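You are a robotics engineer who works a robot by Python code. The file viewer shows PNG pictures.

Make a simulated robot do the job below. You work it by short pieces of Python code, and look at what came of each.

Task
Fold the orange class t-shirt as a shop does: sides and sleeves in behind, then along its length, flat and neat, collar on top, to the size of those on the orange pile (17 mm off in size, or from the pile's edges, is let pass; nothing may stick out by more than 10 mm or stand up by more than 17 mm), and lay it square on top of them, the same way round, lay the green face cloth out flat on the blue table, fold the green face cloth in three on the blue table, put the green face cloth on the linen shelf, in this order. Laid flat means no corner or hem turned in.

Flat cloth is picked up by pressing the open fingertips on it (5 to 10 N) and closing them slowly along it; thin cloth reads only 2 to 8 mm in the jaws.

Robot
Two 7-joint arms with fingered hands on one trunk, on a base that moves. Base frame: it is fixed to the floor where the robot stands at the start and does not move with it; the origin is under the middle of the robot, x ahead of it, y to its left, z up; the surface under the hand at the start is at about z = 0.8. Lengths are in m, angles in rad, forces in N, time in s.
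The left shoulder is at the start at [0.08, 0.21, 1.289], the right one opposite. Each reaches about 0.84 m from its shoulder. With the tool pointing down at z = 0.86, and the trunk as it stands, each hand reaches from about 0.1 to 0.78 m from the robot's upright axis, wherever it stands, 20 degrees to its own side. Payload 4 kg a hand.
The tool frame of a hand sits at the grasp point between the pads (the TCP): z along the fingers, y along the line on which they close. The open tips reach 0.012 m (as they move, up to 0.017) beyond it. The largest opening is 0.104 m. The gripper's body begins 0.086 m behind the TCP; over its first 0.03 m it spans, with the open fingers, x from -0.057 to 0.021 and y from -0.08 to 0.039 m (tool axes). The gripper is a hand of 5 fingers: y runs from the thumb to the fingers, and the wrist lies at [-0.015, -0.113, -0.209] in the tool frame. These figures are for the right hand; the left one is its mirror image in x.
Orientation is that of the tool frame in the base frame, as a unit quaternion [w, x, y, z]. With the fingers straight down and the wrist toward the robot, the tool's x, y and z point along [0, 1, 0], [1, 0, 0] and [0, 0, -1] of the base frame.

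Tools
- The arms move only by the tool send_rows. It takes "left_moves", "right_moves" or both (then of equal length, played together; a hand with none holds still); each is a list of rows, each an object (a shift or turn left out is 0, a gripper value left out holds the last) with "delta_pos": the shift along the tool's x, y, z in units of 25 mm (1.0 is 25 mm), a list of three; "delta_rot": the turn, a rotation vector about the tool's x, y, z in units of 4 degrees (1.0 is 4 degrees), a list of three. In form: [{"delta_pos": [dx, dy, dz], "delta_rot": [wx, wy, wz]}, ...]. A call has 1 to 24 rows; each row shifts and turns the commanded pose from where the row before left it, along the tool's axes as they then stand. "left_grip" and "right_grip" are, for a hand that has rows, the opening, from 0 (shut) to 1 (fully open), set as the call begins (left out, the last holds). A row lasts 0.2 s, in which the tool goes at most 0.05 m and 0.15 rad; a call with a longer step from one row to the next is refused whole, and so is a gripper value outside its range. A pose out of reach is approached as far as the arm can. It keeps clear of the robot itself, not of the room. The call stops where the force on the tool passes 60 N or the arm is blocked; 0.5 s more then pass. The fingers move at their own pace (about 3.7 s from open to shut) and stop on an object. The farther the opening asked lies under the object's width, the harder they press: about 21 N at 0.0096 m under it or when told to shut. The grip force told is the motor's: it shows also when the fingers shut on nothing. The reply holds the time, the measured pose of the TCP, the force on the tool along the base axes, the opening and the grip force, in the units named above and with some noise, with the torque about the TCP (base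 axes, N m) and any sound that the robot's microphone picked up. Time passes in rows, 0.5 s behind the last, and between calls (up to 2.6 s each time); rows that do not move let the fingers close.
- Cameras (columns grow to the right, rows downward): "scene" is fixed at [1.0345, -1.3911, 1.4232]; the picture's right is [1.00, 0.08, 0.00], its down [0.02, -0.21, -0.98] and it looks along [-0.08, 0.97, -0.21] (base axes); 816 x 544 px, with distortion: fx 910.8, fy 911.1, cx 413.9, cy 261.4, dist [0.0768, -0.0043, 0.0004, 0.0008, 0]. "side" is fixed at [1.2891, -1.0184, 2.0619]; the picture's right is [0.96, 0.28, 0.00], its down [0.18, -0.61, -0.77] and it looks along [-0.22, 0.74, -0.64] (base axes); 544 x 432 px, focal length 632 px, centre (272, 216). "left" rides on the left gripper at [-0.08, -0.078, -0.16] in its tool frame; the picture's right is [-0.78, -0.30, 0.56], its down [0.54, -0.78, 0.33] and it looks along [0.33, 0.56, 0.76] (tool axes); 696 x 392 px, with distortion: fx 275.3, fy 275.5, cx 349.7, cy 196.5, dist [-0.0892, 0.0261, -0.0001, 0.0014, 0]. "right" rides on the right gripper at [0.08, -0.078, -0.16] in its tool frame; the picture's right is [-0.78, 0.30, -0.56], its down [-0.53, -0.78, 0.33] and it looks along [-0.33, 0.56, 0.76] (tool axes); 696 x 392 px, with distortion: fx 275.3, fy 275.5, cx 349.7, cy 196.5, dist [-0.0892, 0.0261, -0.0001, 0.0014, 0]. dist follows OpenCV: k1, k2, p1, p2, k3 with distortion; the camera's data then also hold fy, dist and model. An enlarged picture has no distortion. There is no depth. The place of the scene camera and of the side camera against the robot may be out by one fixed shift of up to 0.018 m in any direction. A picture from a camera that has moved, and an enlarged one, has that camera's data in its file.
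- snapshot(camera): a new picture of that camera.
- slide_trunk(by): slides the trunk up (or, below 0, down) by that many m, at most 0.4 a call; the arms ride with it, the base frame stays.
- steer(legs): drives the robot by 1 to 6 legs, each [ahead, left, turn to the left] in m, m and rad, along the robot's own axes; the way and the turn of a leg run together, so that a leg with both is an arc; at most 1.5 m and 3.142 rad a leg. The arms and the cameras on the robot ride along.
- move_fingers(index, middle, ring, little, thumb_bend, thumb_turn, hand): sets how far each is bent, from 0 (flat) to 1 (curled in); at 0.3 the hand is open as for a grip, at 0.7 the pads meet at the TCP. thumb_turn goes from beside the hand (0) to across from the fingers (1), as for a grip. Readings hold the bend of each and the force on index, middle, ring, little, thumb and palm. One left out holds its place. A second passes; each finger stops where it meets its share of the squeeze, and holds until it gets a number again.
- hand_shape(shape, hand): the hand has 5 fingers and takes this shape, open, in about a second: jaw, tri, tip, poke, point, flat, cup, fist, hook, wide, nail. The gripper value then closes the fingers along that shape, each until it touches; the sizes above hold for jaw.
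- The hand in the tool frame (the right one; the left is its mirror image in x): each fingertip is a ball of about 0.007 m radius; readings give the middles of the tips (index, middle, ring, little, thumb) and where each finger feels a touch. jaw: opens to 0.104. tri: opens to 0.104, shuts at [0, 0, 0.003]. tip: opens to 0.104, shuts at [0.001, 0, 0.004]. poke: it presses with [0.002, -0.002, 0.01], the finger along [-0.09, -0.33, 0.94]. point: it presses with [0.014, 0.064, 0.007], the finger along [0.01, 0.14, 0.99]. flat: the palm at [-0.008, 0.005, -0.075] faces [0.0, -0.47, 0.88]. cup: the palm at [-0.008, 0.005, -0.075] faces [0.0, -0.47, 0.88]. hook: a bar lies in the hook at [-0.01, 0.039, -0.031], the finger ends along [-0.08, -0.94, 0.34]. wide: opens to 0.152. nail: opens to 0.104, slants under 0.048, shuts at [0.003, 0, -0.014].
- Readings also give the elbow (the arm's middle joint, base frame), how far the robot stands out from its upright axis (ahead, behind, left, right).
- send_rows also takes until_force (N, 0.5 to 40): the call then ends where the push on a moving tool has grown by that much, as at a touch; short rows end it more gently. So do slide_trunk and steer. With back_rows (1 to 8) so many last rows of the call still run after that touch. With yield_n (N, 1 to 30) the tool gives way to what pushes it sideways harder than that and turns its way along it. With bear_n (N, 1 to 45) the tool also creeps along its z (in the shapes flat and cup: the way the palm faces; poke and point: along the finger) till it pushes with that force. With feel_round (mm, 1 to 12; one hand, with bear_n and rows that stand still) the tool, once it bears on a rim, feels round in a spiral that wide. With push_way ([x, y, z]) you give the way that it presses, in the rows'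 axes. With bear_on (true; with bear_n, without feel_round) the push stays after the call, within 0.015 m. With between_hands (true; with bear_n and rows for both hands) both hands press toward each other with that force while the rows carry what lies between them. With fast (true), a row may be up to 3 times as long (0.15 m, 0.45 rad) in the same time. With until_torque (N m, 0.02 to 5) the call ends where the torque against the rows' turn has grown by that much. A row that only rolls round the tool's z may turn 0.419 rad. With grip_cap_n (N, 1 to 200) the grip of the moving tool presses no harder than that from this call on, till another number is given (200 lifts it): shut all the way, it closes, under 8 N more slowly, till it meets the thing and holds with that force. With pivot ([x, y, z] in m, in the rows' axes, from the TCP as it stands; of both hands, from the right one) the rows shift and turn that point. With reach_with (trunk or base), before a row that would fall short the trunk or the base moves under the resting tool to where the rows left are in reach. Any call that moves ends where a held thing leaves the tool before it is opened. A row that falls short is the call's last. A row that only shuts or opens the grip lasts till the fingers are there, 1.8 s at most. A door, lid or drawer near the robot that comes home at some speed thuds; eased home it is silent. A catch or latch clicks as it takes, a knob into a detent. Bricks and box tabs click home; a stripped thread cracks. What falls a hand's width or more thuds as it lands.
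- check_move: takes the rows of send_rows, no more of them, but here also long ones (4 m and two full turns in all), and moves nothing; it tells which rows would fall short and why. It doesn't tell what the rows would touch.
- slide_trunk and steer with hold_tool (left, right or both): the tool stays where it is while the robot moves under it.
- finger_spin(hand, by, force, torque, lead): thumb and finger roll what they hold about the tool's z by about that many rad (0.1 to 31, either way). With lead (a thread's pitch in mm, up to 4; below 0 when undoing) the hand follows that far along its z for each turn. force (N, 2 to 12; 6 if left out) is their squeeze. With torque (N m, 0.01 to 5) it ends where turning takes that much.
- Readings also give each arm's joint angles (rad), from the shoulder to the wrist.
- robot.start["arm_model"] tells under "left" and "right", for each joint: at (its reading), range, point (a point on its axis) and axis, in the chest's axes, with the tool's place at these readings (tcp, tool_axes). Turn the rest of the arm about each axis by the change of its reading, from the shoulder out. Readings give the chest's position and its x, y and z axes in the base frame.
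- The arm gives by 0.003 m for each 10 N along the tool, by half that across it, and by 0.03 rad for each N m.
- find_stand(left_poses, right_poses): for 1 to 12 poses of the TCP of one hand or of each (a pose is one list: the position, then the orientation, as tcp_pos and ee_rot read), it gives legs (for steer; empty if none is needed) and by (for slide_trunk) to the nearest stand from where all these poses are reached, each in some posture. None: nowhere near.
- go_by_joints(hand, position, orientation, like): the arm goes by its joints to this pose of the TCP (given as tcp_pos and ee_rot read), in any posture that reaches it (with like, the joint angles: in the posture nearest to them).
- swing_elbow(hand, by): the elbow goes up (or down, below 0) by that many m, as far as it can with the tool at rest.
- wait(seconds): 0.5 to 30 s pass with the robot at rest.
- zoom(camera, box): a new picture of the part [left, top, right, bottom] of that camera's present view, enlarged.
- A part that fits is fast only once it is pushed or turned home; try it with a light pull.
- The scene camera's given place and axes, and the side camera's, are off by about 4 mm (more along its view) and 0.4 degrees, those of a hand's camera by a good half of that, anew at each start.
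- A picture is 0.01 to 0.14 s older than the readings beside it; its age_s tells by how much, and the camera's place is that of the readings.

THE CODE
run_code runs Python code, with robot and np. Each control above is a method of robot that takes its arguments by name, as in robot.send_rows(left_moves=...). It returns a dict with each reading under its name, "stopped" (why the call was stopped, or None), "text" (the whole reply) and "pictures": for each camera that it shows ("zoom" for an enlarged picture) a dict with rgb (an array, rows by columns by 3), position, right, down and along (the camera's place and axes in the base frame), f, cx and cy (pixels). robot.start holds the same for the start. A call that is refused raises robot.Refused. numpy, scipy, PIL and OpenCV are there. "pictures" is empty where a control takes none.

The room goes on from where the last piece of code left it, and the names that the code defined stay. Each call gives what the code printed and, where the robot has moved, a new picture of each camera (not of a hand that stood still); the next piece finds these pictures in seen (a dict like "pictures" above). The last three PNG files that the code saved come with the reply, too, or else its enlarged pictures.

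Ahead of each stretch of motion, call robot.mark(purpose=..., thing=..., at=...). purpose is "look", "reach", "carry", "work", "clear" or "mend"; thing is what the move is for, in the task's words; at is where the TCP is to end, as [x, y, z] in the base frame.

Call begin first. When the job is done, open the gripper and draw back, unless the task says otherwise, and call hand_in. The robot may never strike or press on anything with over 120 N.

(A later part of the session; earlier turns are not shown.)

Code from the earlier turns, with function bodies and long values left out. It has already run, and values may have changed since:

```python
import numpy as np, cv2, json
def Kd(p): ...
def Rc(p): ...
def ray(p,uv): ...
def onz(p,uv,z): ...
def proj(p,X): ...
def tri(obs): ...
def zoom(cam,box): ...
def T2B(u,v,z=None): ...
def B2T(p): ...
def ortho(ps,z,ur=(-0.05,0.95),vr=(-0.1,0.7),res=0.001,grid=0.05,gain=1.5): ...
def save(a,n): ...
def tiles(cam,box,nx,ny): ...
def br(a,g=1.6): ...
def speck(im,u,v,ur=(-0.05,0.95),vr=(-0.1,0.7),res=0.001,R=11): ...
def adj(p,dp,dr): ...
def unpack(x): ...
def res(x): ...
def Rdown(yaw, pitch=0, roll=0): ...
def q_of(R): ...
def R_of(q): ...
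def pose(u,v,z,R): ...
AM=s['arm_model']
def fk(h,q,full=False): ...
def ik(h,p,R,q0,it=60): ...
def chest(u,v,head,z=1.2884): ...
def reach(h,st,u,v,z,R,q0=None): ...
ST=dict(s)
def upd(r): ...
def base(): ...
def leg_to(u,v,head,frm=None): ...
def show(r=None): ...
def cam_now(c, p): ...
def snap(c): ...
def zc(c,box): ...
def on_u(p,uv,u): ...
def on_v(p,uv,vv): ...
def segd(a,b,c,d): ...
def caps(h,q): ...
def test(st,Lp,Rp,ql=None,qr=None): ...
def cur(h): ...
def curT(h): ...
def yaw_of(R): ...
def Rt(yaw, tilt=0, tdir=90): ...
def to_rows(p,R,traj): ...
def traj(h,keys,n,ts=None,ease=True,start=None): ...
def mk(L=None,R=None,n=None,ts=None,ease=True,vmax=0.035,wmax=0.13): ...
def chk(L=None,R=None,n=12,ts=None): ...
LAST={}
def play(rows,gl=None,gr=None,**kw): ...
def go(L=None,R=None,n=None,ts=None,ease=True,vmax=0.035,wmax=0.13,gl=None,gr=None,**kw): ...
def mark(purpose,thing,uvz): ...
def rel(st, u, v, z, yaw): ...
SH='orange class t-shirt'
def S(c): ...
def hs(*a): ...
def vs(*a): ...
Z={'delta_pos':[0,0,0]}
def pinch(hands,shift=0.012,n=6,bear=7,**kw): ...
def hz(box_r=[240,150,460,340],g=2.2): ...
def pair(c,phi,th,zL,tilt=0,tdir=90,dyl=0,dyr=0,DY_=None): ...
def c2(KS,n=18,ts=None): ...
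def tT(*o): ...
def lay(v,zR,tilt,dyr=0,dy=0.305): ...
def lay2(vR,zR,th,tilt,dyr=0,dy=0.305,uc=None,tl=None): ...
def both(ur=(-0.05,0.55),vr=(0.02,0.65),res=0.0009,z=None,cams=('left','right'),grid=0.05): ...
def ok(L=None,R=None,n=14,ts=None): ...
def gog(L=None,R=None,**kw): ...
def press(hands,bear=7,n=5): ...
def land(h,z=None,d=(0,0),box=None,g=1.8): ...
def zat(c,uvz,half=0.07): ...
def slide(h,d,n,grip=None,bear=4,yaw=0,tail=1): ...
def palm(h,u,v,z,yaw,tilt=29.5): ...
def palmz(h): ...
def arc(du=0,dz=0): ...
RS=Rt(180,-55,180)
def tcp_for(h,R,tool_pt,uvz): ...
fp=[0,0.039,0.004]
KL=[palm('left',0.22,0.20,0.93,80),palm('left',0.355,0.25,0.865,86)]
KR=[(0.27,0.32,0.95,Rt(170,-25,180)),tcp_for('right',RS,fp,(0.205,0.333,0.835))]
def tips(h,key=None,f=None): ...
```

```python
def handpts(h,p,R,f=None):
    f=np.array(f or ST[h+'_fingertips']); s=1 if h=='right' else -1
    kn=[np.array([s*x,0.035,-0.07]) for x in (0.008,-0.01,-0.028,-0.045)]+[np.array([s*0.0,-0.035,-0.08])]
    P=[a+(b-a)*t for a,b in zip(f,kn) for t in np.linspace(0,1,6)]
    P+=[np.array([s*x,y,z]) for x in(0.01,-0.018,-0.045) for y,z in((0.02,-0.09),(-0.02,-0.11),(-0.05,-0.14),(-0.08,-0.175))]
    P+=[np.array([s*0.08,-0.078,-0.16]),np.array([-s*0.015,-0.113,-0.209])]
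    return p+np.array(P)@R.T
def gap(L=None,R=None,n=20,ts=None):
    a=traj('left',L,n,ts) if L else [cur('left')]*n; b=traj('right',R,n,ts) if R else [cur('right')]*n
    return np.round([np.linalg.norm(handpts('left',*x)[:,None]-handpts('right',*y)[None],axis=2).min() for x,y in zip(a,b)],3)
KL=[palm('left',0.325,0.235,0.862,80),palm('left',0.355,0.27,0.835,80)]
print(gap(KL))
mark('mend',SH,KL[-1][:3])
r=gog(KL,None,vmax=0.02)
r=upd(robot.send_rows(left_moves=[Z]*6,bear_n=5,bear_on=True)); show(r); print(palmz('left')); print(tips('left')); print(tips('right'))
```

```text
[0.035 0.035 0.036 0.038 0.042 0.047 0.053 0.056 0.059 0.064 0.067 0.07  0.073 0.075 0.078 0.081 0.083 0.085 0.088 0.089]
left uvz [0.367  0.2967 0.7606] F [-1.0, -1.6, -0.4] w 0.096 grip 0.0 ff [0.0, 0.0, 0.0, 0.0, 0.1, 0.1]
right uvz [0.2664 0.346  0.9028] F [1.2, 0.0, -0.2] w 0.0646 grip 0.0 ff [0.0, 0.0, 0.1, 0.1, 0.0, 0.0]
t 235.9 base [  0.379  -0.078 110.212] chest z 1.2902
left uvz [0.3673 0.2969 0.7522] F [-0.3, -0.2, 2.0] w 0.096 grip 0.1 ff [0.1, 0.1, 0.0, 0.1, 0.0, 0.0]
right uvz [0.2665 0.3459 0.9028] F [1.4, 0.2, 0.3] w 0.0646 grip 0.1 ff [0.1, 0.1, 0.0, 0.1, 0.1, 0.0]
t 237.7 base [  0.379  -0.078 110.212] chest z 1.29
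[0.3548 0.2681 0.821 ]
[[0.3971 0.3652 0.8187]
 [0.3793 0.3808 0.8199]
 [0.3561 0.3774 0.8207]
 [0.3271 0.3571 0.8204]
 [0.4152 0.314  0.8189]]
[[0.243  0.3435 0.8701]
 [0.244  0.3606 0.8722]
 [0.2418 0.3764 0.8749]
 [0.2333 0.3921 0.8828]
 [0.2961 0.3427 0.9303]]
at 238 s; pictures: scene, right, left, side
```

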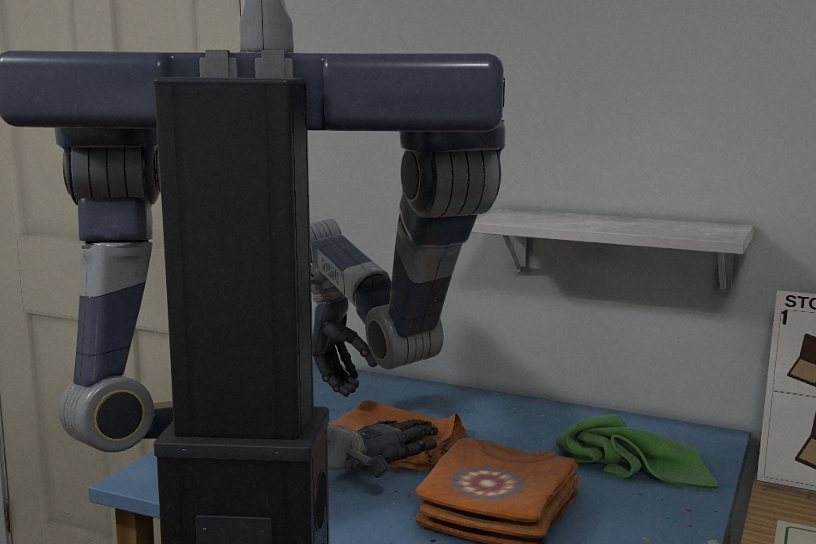

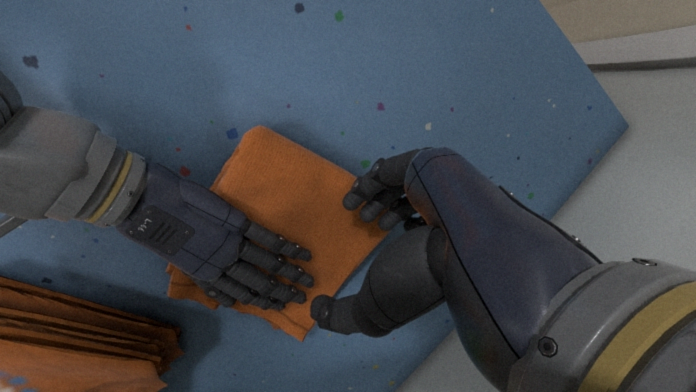

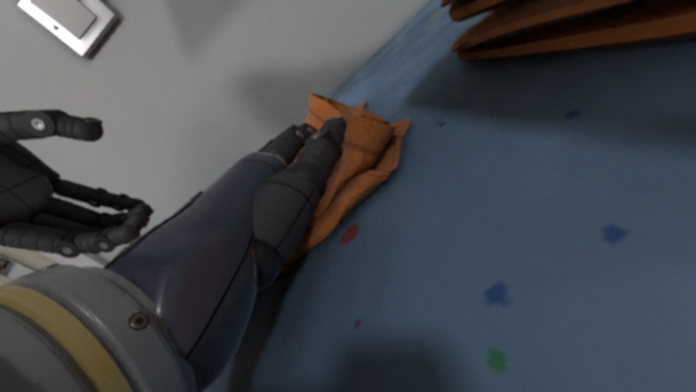

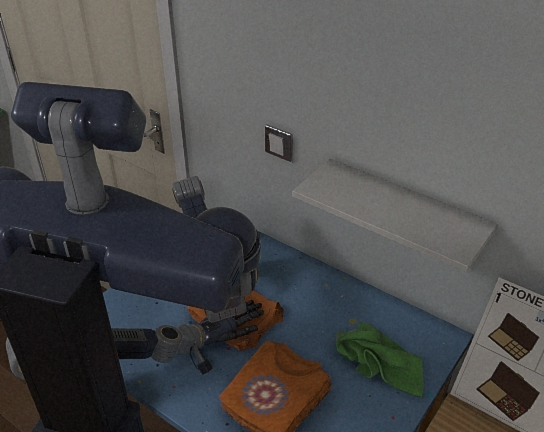

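```python
KR=[tcp_for('right',RS,fp,(0.207,0.336,0.845)),tcp_for('right',RS,fp,(0.203,0.333,0.816))]
print(gap(None,KR))
mark('reach',SH,tcp_for('right',RS,fp,(0.262,0.333,0.8075))[:3])
r=gog(None,KR,vmax=0.018)
print(tips('right'),palmz('left'))
save(hs(br(zat('right',(0.23,0.333,0.82),0.12)['rgb'],2.2),br(zat('left',(0.23,0.333,0.82),0.12)['rgb'],1.8)),'a.png')
```

```text
[0.097 0.1   0.103 0.106 0.109 0.11  0.111 0.111 0.111 0.111 0.109 0.107 0.105 0.104 0.102 0.1   0.099 0.097 0.096 0.095]
left uvz [0.3669 0.2973 0.7499] F [-1.1, -0.1, 5.2] w 0.096 grip 0.1 ff [0.0, 0.0, 0.0, 0.0, 0.0, 0.0]
right uvz [0.2216 0.3327 0.8509] F [0.8, 1.1, 2.3] w 0.0646 grip 0.0 ff [0.1, 0.1, 0.1, 0.1, 0.0, 0.0]
t 239.8 base [  0.379  -0.078 110.212] chest z 1.29
[[0.2023 0.3266 0.816 ]
 [0.202  0.3439 0.817 ]
 [0.1985 0.3596 0.8183]
 [0.1882 0.3751 0.8241]
 [0.2479 0.3332 0.8817]] [0.354  0.2687 0.8187]
at 240 s; pictures: scene, right, side, a.png
```

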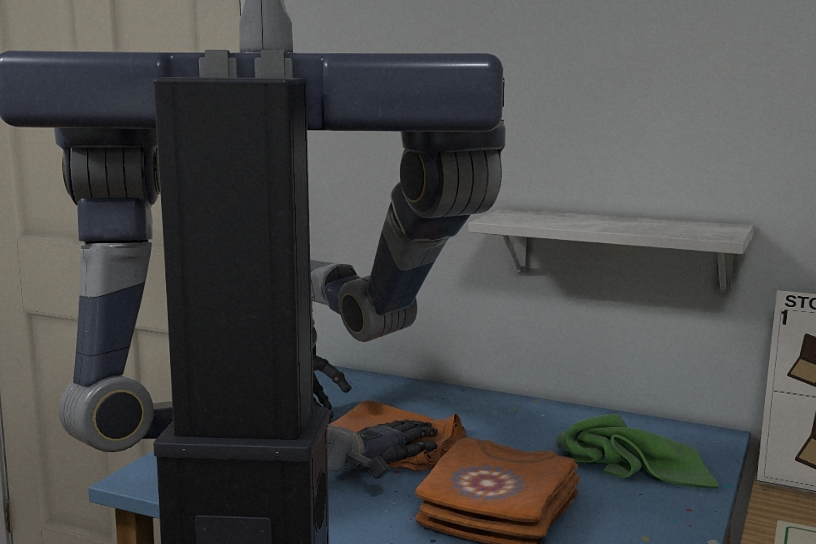

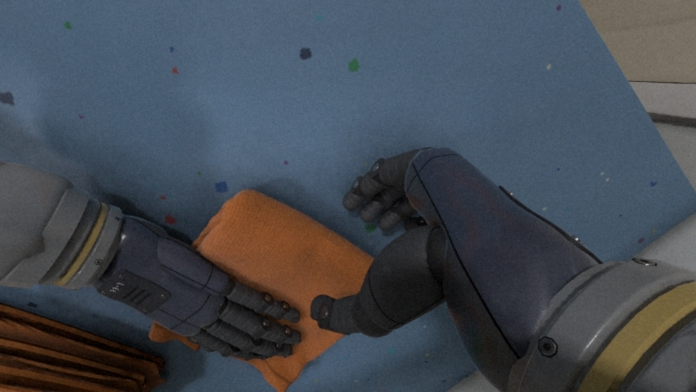

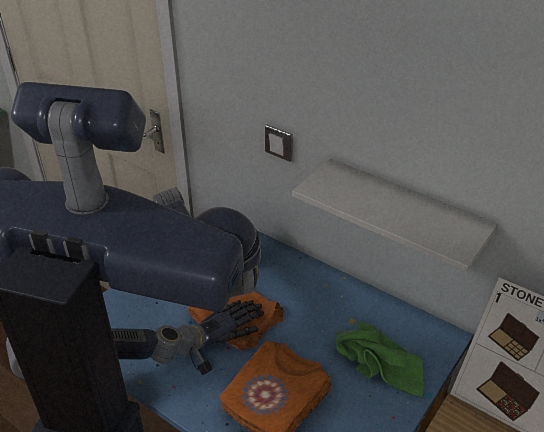

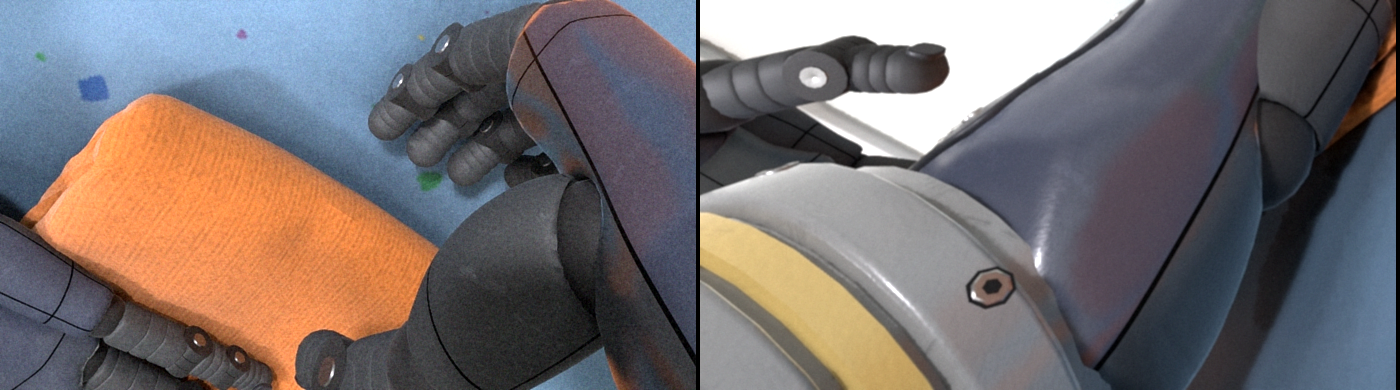

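```python
KR=[tcp_for('right',RS,fp,(0.212,0.333,0.8085)),tcp_for('right',RS,fp,(0.222,0.333,0.8072)),tcp_for('right',RS,fp,(0.245,0.333,0.8072))]
r=go(None,KR,ts=[0.3,0.55,1],n=9,ease=False,until_force=8); show(r)
print(tips('right'),palmz('left'))
save(br(zat('right',(0.24,0.333,0.82),0.12)['rgb'],2.2),'a.png')
```

```text
left uvz [0.3669 0.2973 0.7509] F [-0.8, -0.4, 5.4] w 0.0 grip 0.0 ff [0.0, 0.0, 0.1, 0.1, 0.0, 0.0]
right uvz [0.2616 0.3336 0.8437] F [-3.0, 2.7, 6.5] w 0.0642 grip 0.1 ff [0.1, 6.9, 0.0, 0.0, 0.1, 0.0]
t 242.6 base [  0.379  -0.078 110.212] chest z 1.29
[[0.2421 0.3278 0.8089]
 [0.2418 0.3451 0.81  ]
 [0.2383 0.3608 0.8115]
 [0.2279 0.3762 0.8175]
 [0.2881 0.334  0.8744]] [0.3541 0.2684 0.8196]
at 243 s; pictures: scene, right, side, a.png
```

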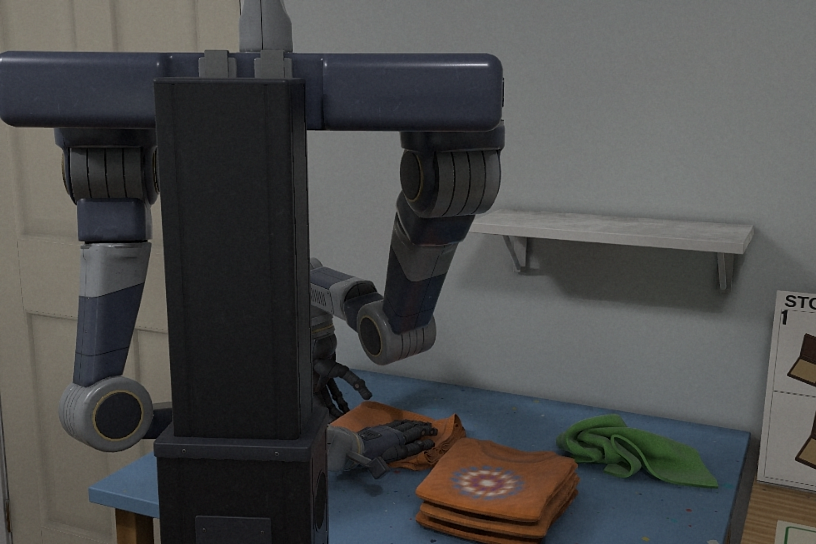

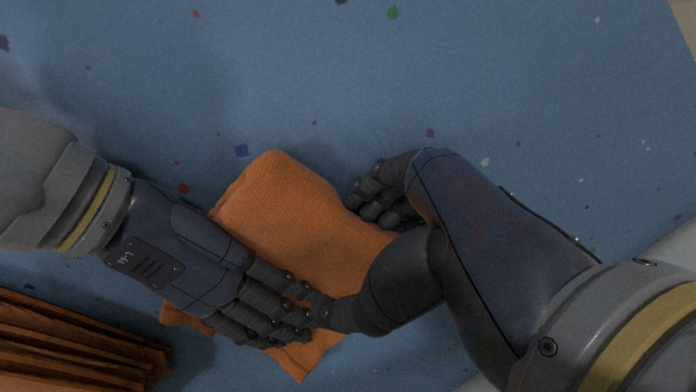

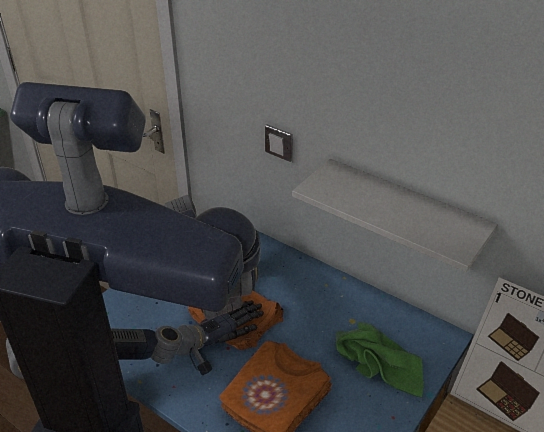

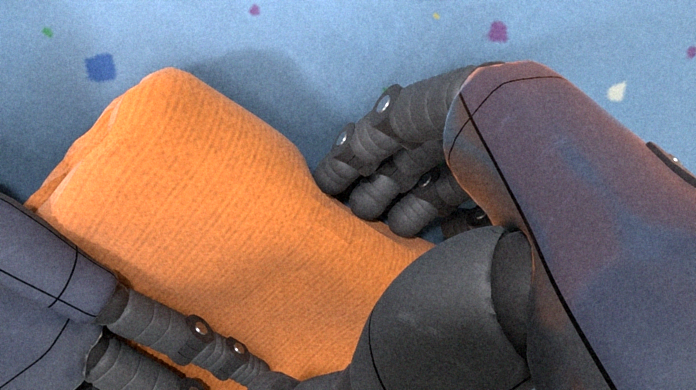

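```python
print(LAST['r'].get('right_touch'))
a=br(zat('scene',(0.27,0.333,0.82),0.13)['rgb'],2.2); b=br(zat('side',(0.29,0.333,0.82),0.15)['rgb'],2.2)
save(hs(a,b),'a.png')
pz=zc('right',[300,160,440,270]); im=br(pz['rgb'],2.4).copy()
for u in (0.228,0.24,0.25,0.26):
    c=proj(pz,[T2B(u,v,0.815) for v in np.linspace(0.25,0.42,10)]); cv2.polylines(im,[c.astype(np.int32)],False,(0,255,0),1)
save(hs(br(pz['rgb'],2.4),im),'b.png')
save(br(snap('left')['rgb'],2),'c.png')
```

```text
[None, [-0.0103, 0.0569, -0.0041], None, None, None]
at 244 s; pictures: a.png, b.png, c.png
```

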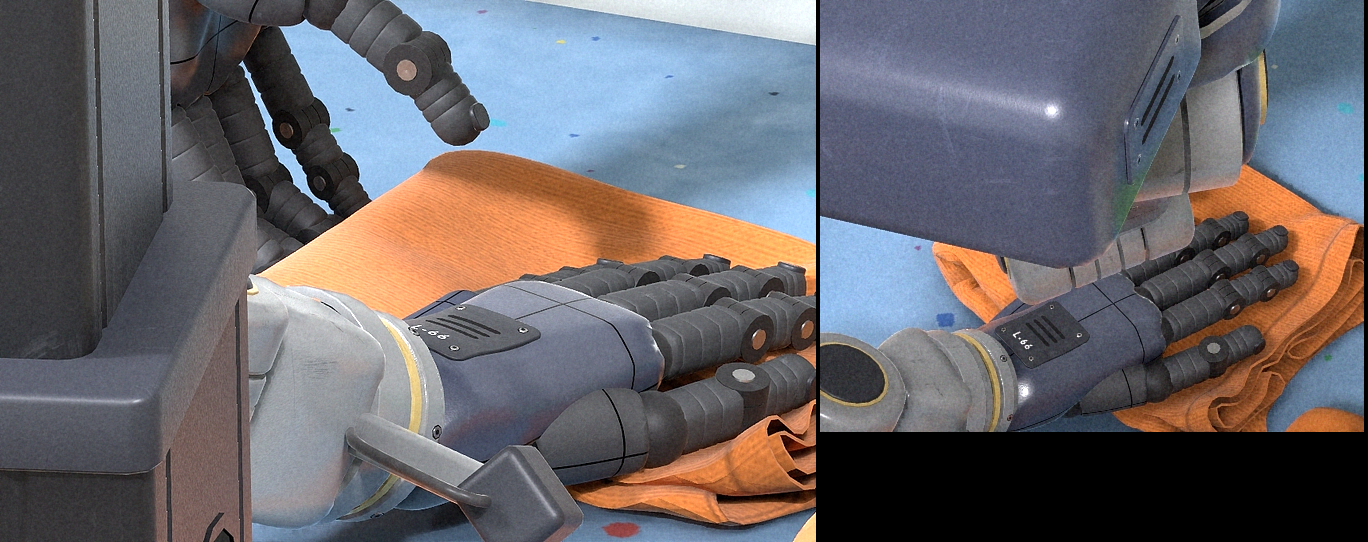

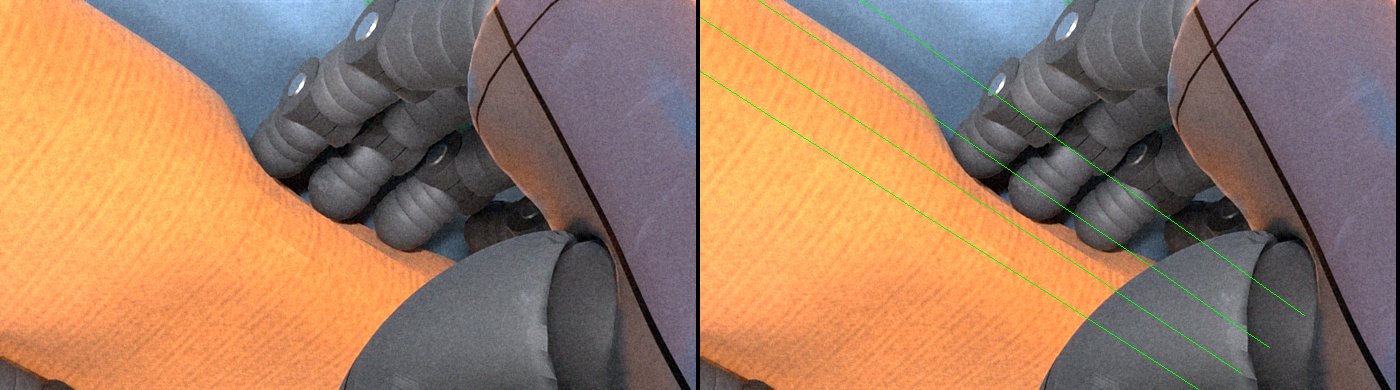

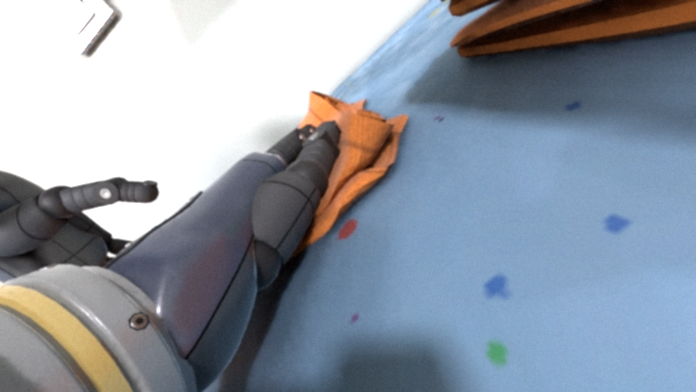

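```python
def fpt(w): return [0,0.007+w/2,0.004]
mark('reach',SH,(0.25,0.333,0.825))
KR=[tcp_for('right',Rt(180,-54,180),fpt(0.03),(0.243,0.333,0.8165))]
r=go(None,KR,n=7,ease=False,gr=0.03/0.104); show(r)
print(tips('right'),r.get('right_touch'))
a=br(zat('scene',(0.27,0.333,0.82),0.10)['rgb'],2.2)
save(hs(a,br(zc('right',[280,150,440,280])['rgb'],2.4)),'a.png')
```

```text
left uvz [0.3675 0.2966 0.7498] F [-1.0, -0.8, 4.7] w 0.096 grip 0.1 ff [0.0, 0.0, 0.0, 0.1, 0.0, 0.1]
right uvz [0.2562 0.3328 0.834 ] F [0.3, 0.9, 0.3] w 0.0282 grip 0.0 ff [0.0, 0.1, 0.0, 0.0, 0.0, 0.0]
t 245.6 base [  0.379  -0.078 110.212] chest z 1.29
[[0.247  0.3269 0.8137]
 [0.2476 0.3433 0.8138]
 [0.2443 0.3597 0.8152]
 [0.2324 0.3761 0.822 ]
 [0.2715 0.3333 0.851 ]] None
at 246 s; pictures: scene, right, side, a.png
```

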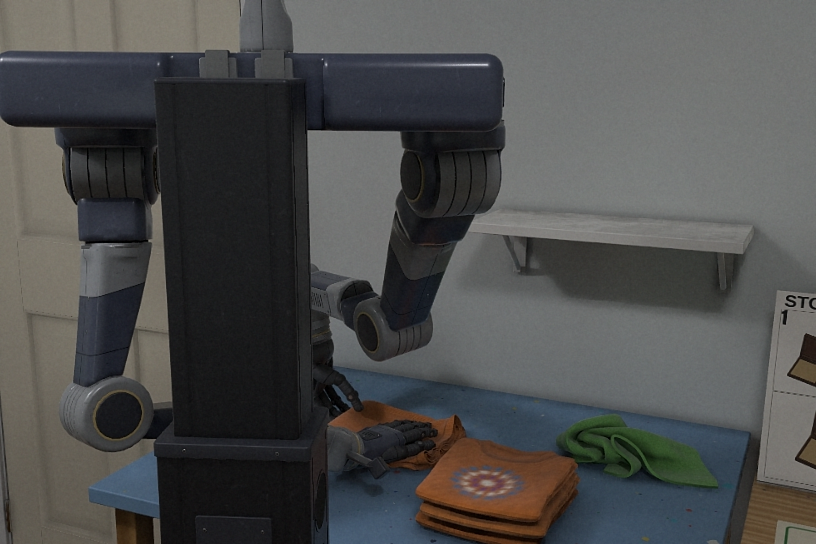

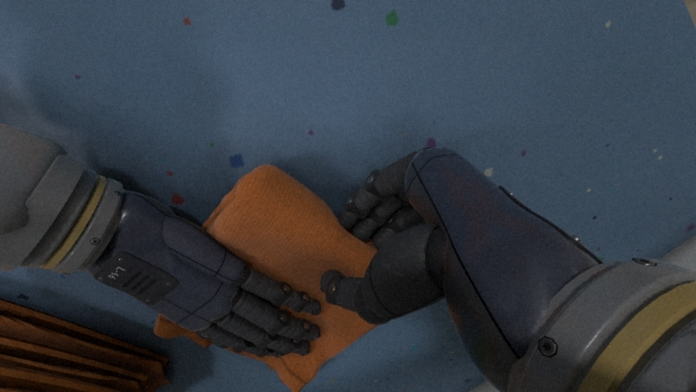

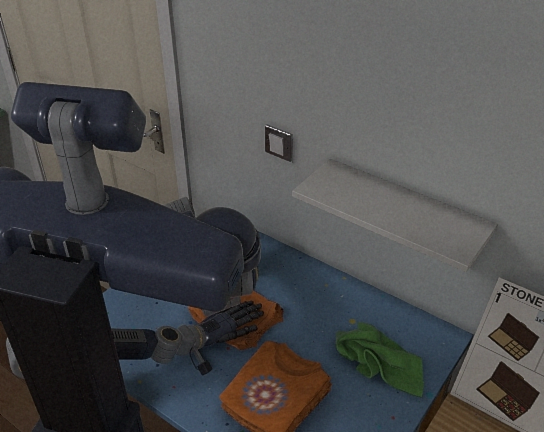

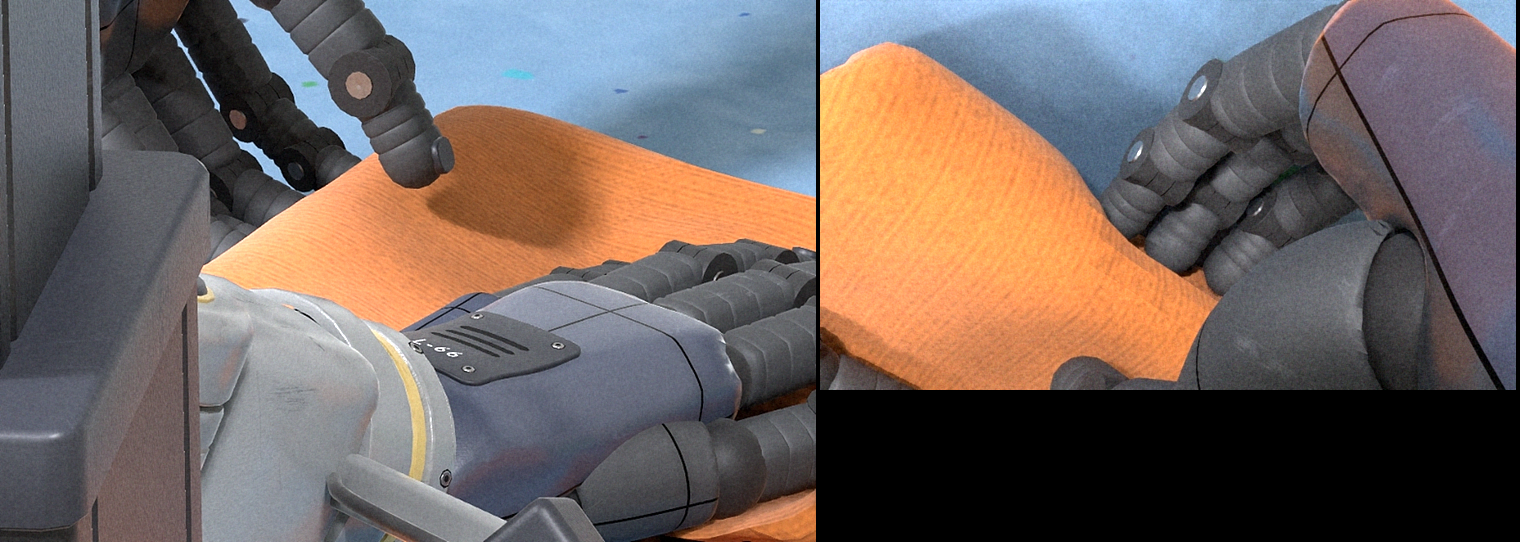

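```python
save(both(ur=(0.18,0.5),vr=(0.2,0.48),res=0.0005,z=0.825,cams=('right',),grid=0.02),'a.png')
pr=zc('right',[230,150,400,290]); ps=zat('scene',(0.28,0.333,0.82),0.10)
save(hs(br(pr['rgb'],2.2),br(zat('side',(0.25,0.26,0.82),0.07)['rgb'],2.2)),'b.png')
save(br(zc('left',[0,120,400,330])['rgb'],2),'c.png')
```

```text
at 246 s; pictures: a.png, b.png, c.png
```

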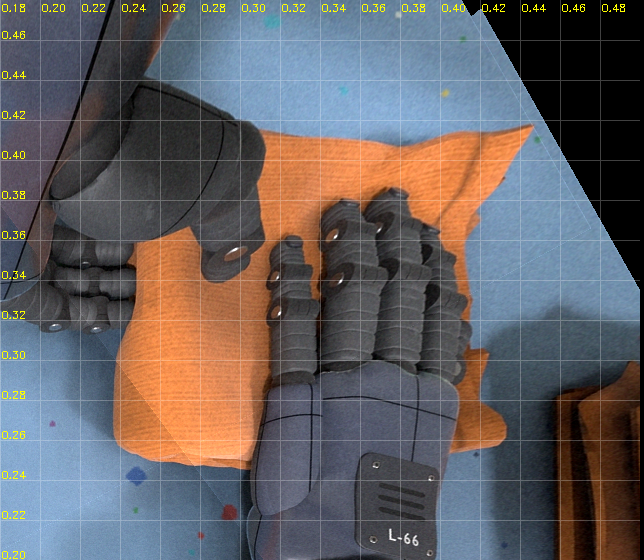

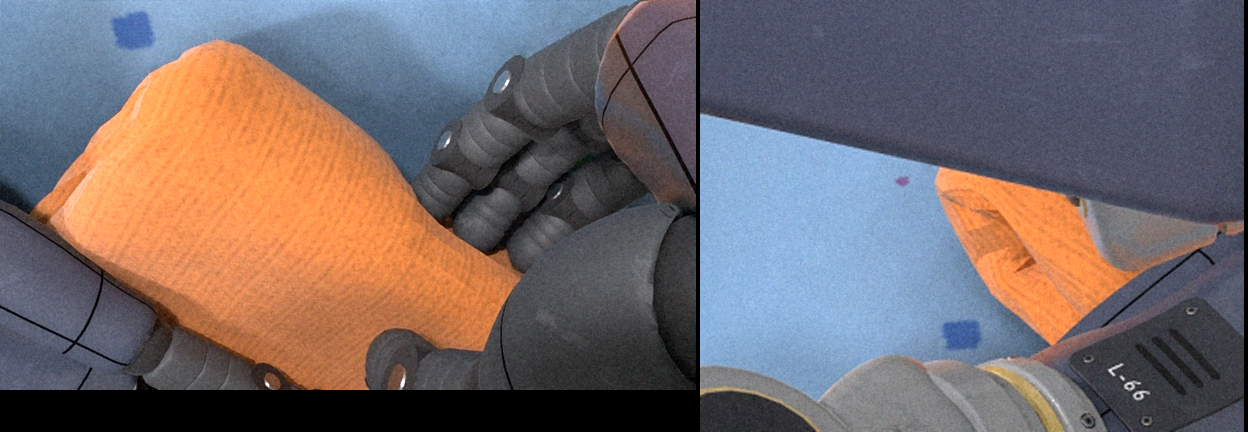

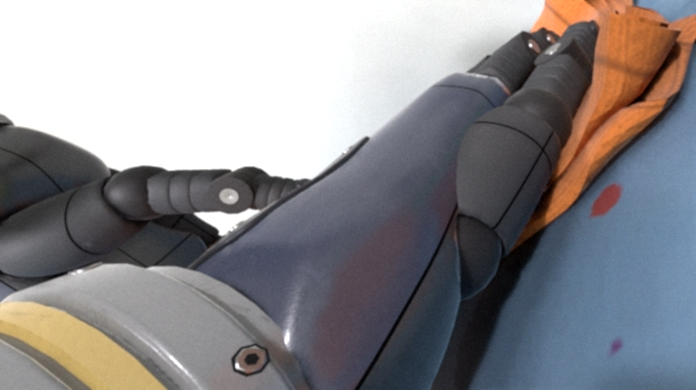

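```python
KR=[tcp_for('right',Rt(180,-54,180),fpt(0.03),(0.225,0.333,0.8165)),tcp_for('right',Rt(180,-50,180),fpt(0.03),(0.205,0.336,0.835)),(0.235,0.35,0.93,Rt(170,-30,180)),(0.34,0.36,1.0,Rt(135,0,180))]
print(gap(None,KR), ok(None,KR))
KR2=KR+[(0.56,0.30,1.03,Rdown(110))]
print(gap(None,KR2), ok(None,KR2))
# reach study for the left hand's deep grip at the left edge
```

```text
[0.063 0.066 0.069 0.073 0.077 0.082 0.087 0.094 0.1   0.104 0.107 0.115 0.125 0.134 0.139 0.143 0.149 0.156 0.164 0.172] True
[0.064 0.067 0.072 0.076 0.081 0.088 0.096 0.102 0.106 0.114 0.128 0.138 0.147 0.159 0.173 0.184 0.197 0.21  0.228 0.248] True
at 246 s; pictures: scene, side
```

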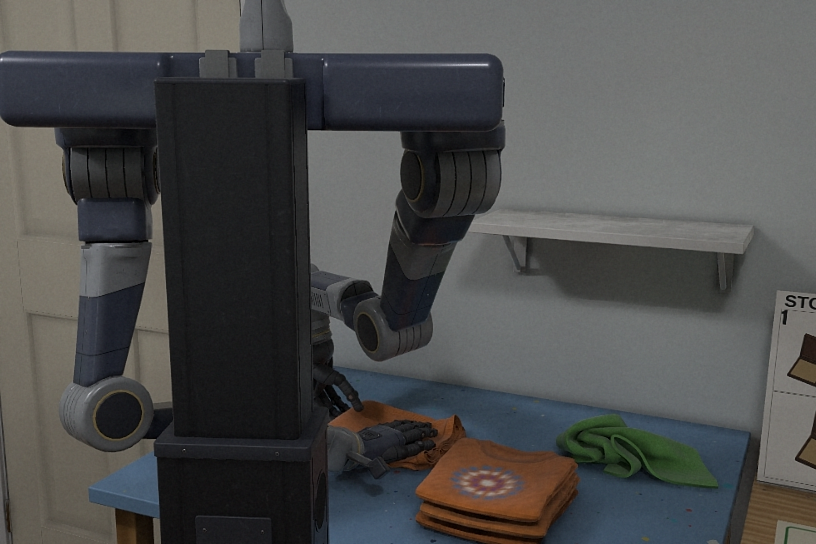

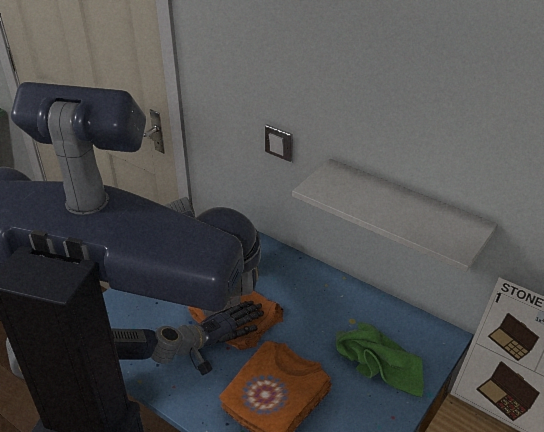

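```python
rg=np.array(AM['left']['range'])
def path_ik(h,st,keys,q0,n=8,start=None):
    q=np.array(q0); out=[]; p0,R0=start
    for p,R in traj(h,keys,n*len(keys),ease=False,start=start):
        q,e,el=reach(h,st,*B2T(p),R,q0=q); out.append((q.copy(),e,el))
    return out
def marg(h,q): r=np.array(AM[h]['range']); return np.minimum(q-r[:,0],r[:,1]-q).min()
for st in [(0.10,-0.30,90),(0.10,-0.30,105),(0.0,-0.30,90),(0.2,-0.26,110),(0.0,-0.3,75),(-0.1,-0.28,70)]:
  for vv in (0.12,0.2):
    for tl in (60,75):
        best=None
        for k in range(12):
            q0=np.array(AM['left']['at'])+np.random.RandomState(k).randn(7)*0.7; q0=np.clip(q0,rg[:,0]+.1,rg[:,1]-.1)
            q,e,el=reach('left',st,-0.02,vv,0.82,Rt(180,-tl,180),q0=q0)
            if e<1e-3 and (best is None or marg('left',q)>best[0]): best=(marg('left',q),q,el)
        print(st,vv,tl,None if best is None else (round(best[0],2),np.round(best[1],2),np.round(best[2],2)))
```

```text
(0.1, -0.3, 90) 0.12 60 (np.float64(0.75), array([ 1.11,  0.68, -1.69,  1.44,  1.07, -1.24,  1.94]), array([-0.29, -0.16,  1.06]))
(0.1, -0.3, 90) 0.12 75 (np.float64(0.68), array([ 1.18,  0.5 , -1.46,  1.29,  1.18, -1.32,  1.57]), array([-0.25, -0.19,  1.02]))
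(0.1, -0.3, 90) 0.2 60 (np.float64(0.81), array([ 0.76,  0.81, -1.47,  1.11,  1.23, -1.2 ,  1.85]), array([-0.27, -0.08,  1.08]))
(0.1, -0.3, 90) 0.2 75 (np.float64(0.83), array([ 0.79,  0.76, -1.41,  0.94,  1.52, -1.17,  1.52]), array([-0.27, -0.09,  1.07]))
(0.1, -0.3, 105) 0.12 60 (np.float64(0.76), array([ 0.56,  0.71, -1.44,  1.22,  1.11, -1.25,  1.9 ]), array([-0.28, -0.16,  1.06]))
(0.1, -0.3, 105) 0.12 75 (np.float64(0.81), array([ 0.61,  0.67, -1.39,  1.07,  1.39, -1.2 ,  1.58]), array([-0.28, -0.18,  1.05]))
(0.1, -0.3, 105) 0.2 60 (np.float64(0.77), array([ 0.22,  0.85, -1.2 ,  0.81,  1.22, -1.22,  1.73]), array([-0.24, -0.09,  1.09]))
(0.1, -0.3, 105) 0.2 75 (np.float64(0.57), array([ 0.22,  0.83, -1.12,  0.61,  1.51, -1.21,  1.41]), array([-0.24, -0.1 ,  1.08]))
(0.0, -0.3, 90) 0.12 60 (np.float64(0.8), array([ 0.8 ,  0.61, -1.58,  1.43,  0.94, -1.2 ,  2.19]), array([-0.35, -0.12,  1.04]))
(0.0, -0.3, 90) 0.12 75 (np.float64(0.92), array([ 0.95,  0.54, -1.59,  1.33,  1.2 , -1.09,  1.85]), array([-0.35, -0.15,  1.03]))
(0.0, -0.3, 90) 0.2 60 (np.float64(0.87), array([ 0.5 ,  0.78, -1.39,  1.1 ,  1.15, -1.14,  2.07]), array([-0.33, -0.05,  1.07]))
(0.0, -0.3, 90) 0.2 75 (np.float64(0.95), array([ 0.57,  0.71, -1.35,  0.98,  1.42, -1.06,  1.73]), array([-0.33, -0.07,  1.06]))
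(0.2, -0.26, 110) 0.12 60 (np.float64(0.7), array([ 0.75,  0.75, -1.51,  1.23,  1.18, -1.31,  1.67]), array([-0.21, -0.18,  1.07]))
(0.2, -0.26, 110) 0.12 75 (np.float64(0.69), array([ 0.74,  0.73, -1.44,  1.02,  1.46, -1.32,  1.37]), array([-0.21, -0.18,  1.06]))
(0.2, -0.26, 110) 0.2 60 (np.float64(0.75), array([ 0.39,  0.89, -1.34,  0.84,  1.33, -1.26,  1.56]), array([-0.19, -0.1 ,  1.1 ]))
(0.2, -0.26, 110) 0.2 75 (np.float64(0.53), array([ 0.33,  0.87, -1.21,  0.57,  1.58, -1.31,  1.24]), array([-0.18, -0.1 ,  1.09]))
(0.0, -0.3, 75) 0.12 60 (np.float64(0.54), array([ 1.33,  0.72, -1.94,  1.62,  0.99, -1.09,  2.28]), array([-0.37, -0.09,  1.07]))
(0.0, -0.3, 75) 0.12 75 (np.float64(0.38), array([ 1.49,  0.69, -1.99,  1.5 ,  1.32, -0.94,  1.89]), array([-0.37, -0.12,  1.06]))
(0.0, -0.3, 75) 0.2 60 (np.float64(0.83), array([ 1.04,  0.73, -1.6 ,  1.34,  1.1 , -1.15,  2.12]), array([-0.34, -0.04,  1.07]))
(0.0, -0.3, 75) 0.2 75 (np.float64(0.76), array([ 1.09,  0.47, -1.26,  1.22,  1.12, -1.24,  1.71]), array([-0.29, -0.1 ,  1.02]))
(-0.1, -0.28, 70) 0.12 60 (np.float64(0.56), array([ 0.85, -0.04, -0.95,  1.64,  0.33, -1.44,  2.  ]), array([-0.27, -0.16,  0.99]))
(-0.1, -0.28, 70) 0.12 75 (np.float64(0.49), array([ 1.36,  0.65, -2.08,  1.57,  1.11, -0.77,  2.26]), array([-0.44, -0.05,  1.06]))
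(-0.1, -0.28, 70) 0.2 60 (np.float64(0.73), array([ 0.89,  0.49, -1.36,  1.39,  0.79, -1.24,  2.27]), array([-0.36, -0.03,  1.02]))
(-0.1, -0.28, 70) 0.2 75 (np.float64(0.82), array([ 0.99,  0.31, -1.18,  1.32,  0.92, -1.18,  1.89]), array([-0.34, -0.08,  1.  ]))
at 246 s; pictures: none, as the robot has not moved
```

```python
st0=base(); ql=np.array(ST['left_joint angles'])
KD=[palm('left',0.064,0.09,0.819,80)]
o=path_ik('left',st0,KD,ql,start=cur('left'))
for q,e,el in o[::2]+[o[-1]]: print(np.round(q,2),round(e,4),np.round(el,2))
def Rl(tl,yaw=180): return Rt(yaw,-tl,yaw)
KG=[palm('left',0.05,0.10,0.90,85),(-0.03,0.15,0.93,Rdown(130)),(-0.11,0.155,0.88,Rl(45,172)),(-0.09,0.155,0.815,Rl(78)),(-0.02,0.155,0.815,Rl(78))]
o2=path_ik('left',st0,KG,o[-1][0],start=(T2B(*KD[-1][:3]),KD[-1][3]))
for q,e,el in o2[3::4]: print(np.round(q,2),round(e,4),np.round(el,2))
KH=[(-0.0,0.155,0.90,Rl(55)),(0.07,0.16,1.04,Rl(5,172)),(0.2,0.2,1.06,Rdown(130))]
o3=path_ik('left',st0,KH,o2[-1][0],start=(T2B(*KG[-1][:3]),KG[-1][3]))
print()
for q,e,el in o3[3::4]: print(np.round(q,2),round(e,4),np.round(el,2))
```

```text
[-0.02 -0.27 -0.65  1.29  1.13  0.17 -1.26] 0.0001 [ 0.17 -0.17  1.  ]
[-0.66 -0.42 -0.04  1.43  0.83  0.19 -0.8 ] 0.0002 [ 0.11 -0.21  1.02]
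[-1.03 -0.63  0.22  1.48  0.77  0.33 -0.51] 0.0001 [ 0.04 -0.23  1.06]
[-1.22 -0.84  0.28  1.45  0.76  0.52 -0.28] 0.0001 [-0.02 -0.23  1.1 ]
[-1.28 -0.93  0.28  1.41  0.75  0.62 -0.17] 0.0 [-0.04 -0.23  1.12]
[-1.2  -1.    0.31  1.58  0.79  0.53 -0.22] 0.0002 [-0.04 -0.26  1.14]
[-1.14 -1.09  0.37  1.75  0.83  0.43 -0.26] 0.0 [-0.03 -0.28  1.17]
[-0.24 -0.72  0.46  2.13  0.63 -0.61 -0.35] 0.0 [ 0.19 -0.29  1.07]
[-0.11 -0.25  0.44  2.2   0.07 -1.33  0.07] 0.0 [ 0.19 -0.17  1.  ]
[ 0.02  0.24  0.58  1.84 -0.09 -1.78  0.09] 0.0 [ 0.15 -0.02  0.99]
[ 0.2   0.55  0.65  1.35 -0.29 -1.93  0.25] 0.0 [0.09 0.05 1.02]
[ 0.35  0.66  0.7   0.95 -0.3  -1.91  0.26] 0.0 [0.05 0.06 1.04]
[ 0.57  0.81  0.73  0.45 -0.33 -1.85  0.32] 0.0 [-0.    0.06  1.07]
[ 0.45  0.7   0.77  0.64 -0.28 -1.92  0.32] 0.0 [0.03 0.06 1.05]
[ 0.17  0.65  1.12  0.87 -0.44 -1.96  0.25] 0.0 [0.08 0.08 1.05]

[-0.16  0.72  1.42  1.27 -0.65 -1.96  0.13] 0.0 [0.14 0.12 1.06]
[-0.43  0.79  1.52  1.62 -0.77 -1.96  0.08] 0.0001 [0.19 0.13 1.08]
[-0.89  0.76  1.42  2.09 -0.88 -1.92  0.18] 0.0 [0.28 0.09 1.07]
[-1.41  0.63  1.21  2.28 -1.22 -1.86  0.5 ] 0.0 [ 0.31 -0.01  1.04]
[-1.62  0.58  1.12  2.34 -1.17 -1.89  0.39] 0.0 [ 0.31 -0.05  1.03]
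[-1.77  0.56  1.01  2.29 -1.1  -1.86  0.34] 0.0 [ 0.31 -0.07  1.03]
at 246 s; pictures: none, as the robot has not moved
```

```python
KR=[tcp_for('right',Rt(180,-54,180),fpt(0.03),(0.225,0.333,0.8165)),tcp_for('right',Rt(180,-50,180),fpt(0.03),(0.205,0.336,0.835)),(0.24,0.35,0.93,Rt(170,-28,180)),(0.36,0.36,1.0,Rt(145,0,180)),(0.53,0.33,1.04,Rdown(135))]
ts=[0.17,0.32,0.55,0.78,1]
print(gap(None,KR,ts=ts))
mark('clear',SH,KR[-1][:3])
r=gog(None,KR,ts=ts,vmax=0.03)
save(both(ur=(0.18,0.5),vr=(0.2,0.48),res=0.0005,z=0.82,cams=('right',),grid=0.02),'a.png')
```

```text
[0.064 0.068 0.073 0.079 0.086 0.095 0.104 0.107 0.114 0.124 0.133 0.14  0.152 0.166 0.18  0.191 0.204 0.217 0.228 0.24 ]
left uvz [0.3675 0.2973 0.7501] F [-1.3, 0.3, 5.7] w 0.0 grip 0.0 ff [0.1, 0.0, 0.0, 0.0, 0.0, 0.0]
right uvz [0.5291 0.3304 1.0403] F [1.1, 2.1, 0.2] w 0.0294 grip 0.1 ff [0.0, 0.0, 0.0, 0.0, 0.0, 0.0]
t 253.2 base [  0.379  -0.078 110.212] chest z 1.2897
at 254 s; pictures: scene, right, left, side, a.png
```

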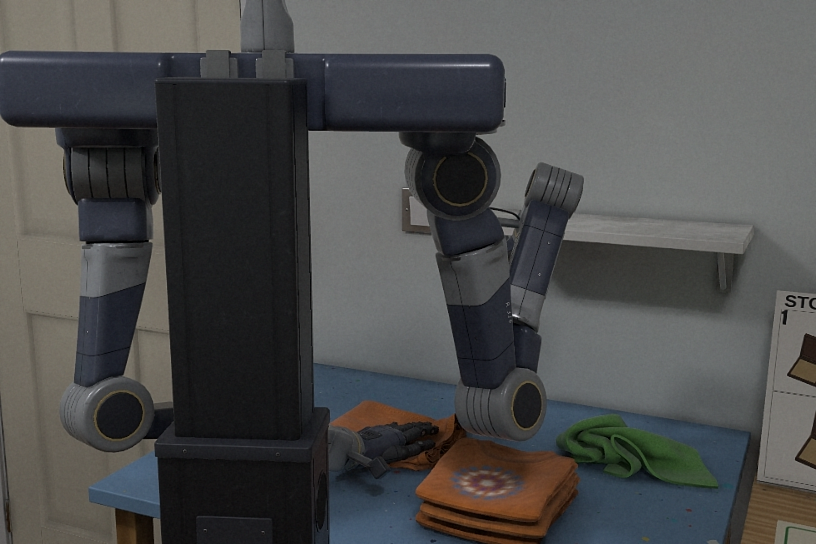

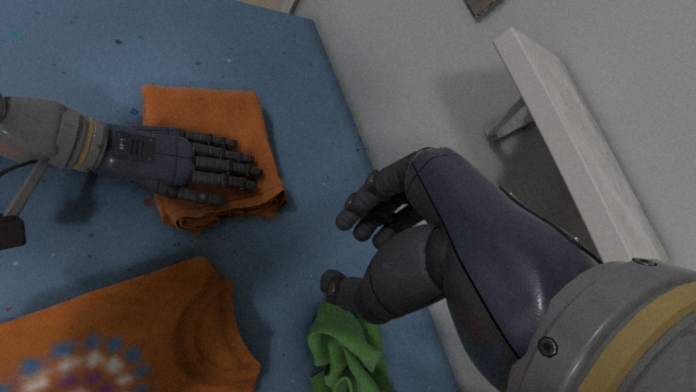

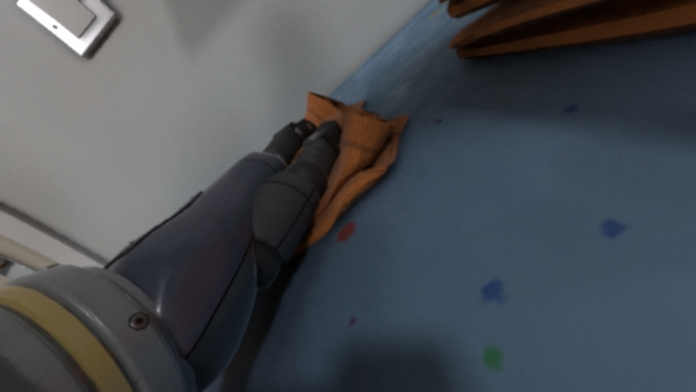

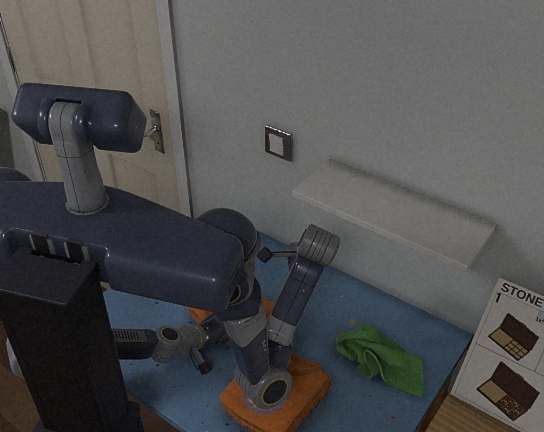

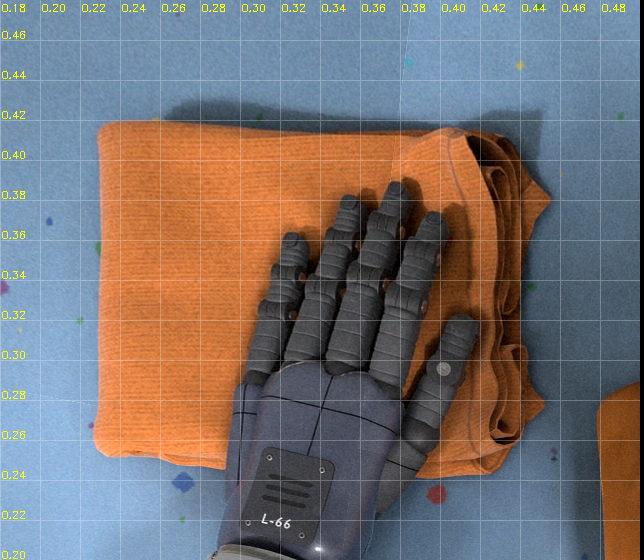

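```python
b0=base(); h0=b0[2]
w1=(0.27,-0.235,h0); w2=(b0[0]-0.288,b0[1]-0.208,h0)
legs=[leg_to(*w1),leg_to(*w2,frm=w1)]
print(legs)
t=curT('left'); mark('carry',SH,(t[0]-0.288,t[1]-0.208,t[2]))
r=upd(robot.steer(legs=legs)); show(r); print(r['text'][-300:]); print(palmz('left'))
save(both(ur=(-0.1,0.25),vr=(-0.02,0.28),res=0.0005,z=0.80,cams=('right',),grid=0.02),'a.png')
```

```text
[[-0.109244527106833, 0.15637421404581558, 0.0], [0.013553539906250082, 0.1857532986867588, 0.0]]
left uvz [0.0776 0.0881 0.75  ] F [-0.2, 0.6, 4.6] w 0.0 grip 0.0 ff [0.0, 0.0, 0.1, 0.0, 0.0, 0.0]
right uvz [0.2386 0.1225 1.04  ] F [-0.3, 0.4, 0.0] w 0.0294 grip 0.2 ff [0.0, 0.0, 0.1, 0.0, 0.1, 0.0]
t 267.0 base [  0.091  -0.282 110.498] chest z 1.2897
0.996]
trunk travel left (down, up): [-0.665, 0.175]
robot x, y, heading: [0.4279, -0.4475, 1.576]
stands out: [0.44, 0.27, 0.29, 0.39]
chest position: [0.4253, -0.4486, 1.2897]
chest axes: [[-0.0051, 1.0, -0.0011], [-1.0, -0.0051, 0.0001], [0.0001, 0.0011, 1.0]]
stops so far: 1, the hardest at 86 N
[0.0649 0.0595 0.8188]
at 268 s; pictures: scene, right, left, side, a.png
```

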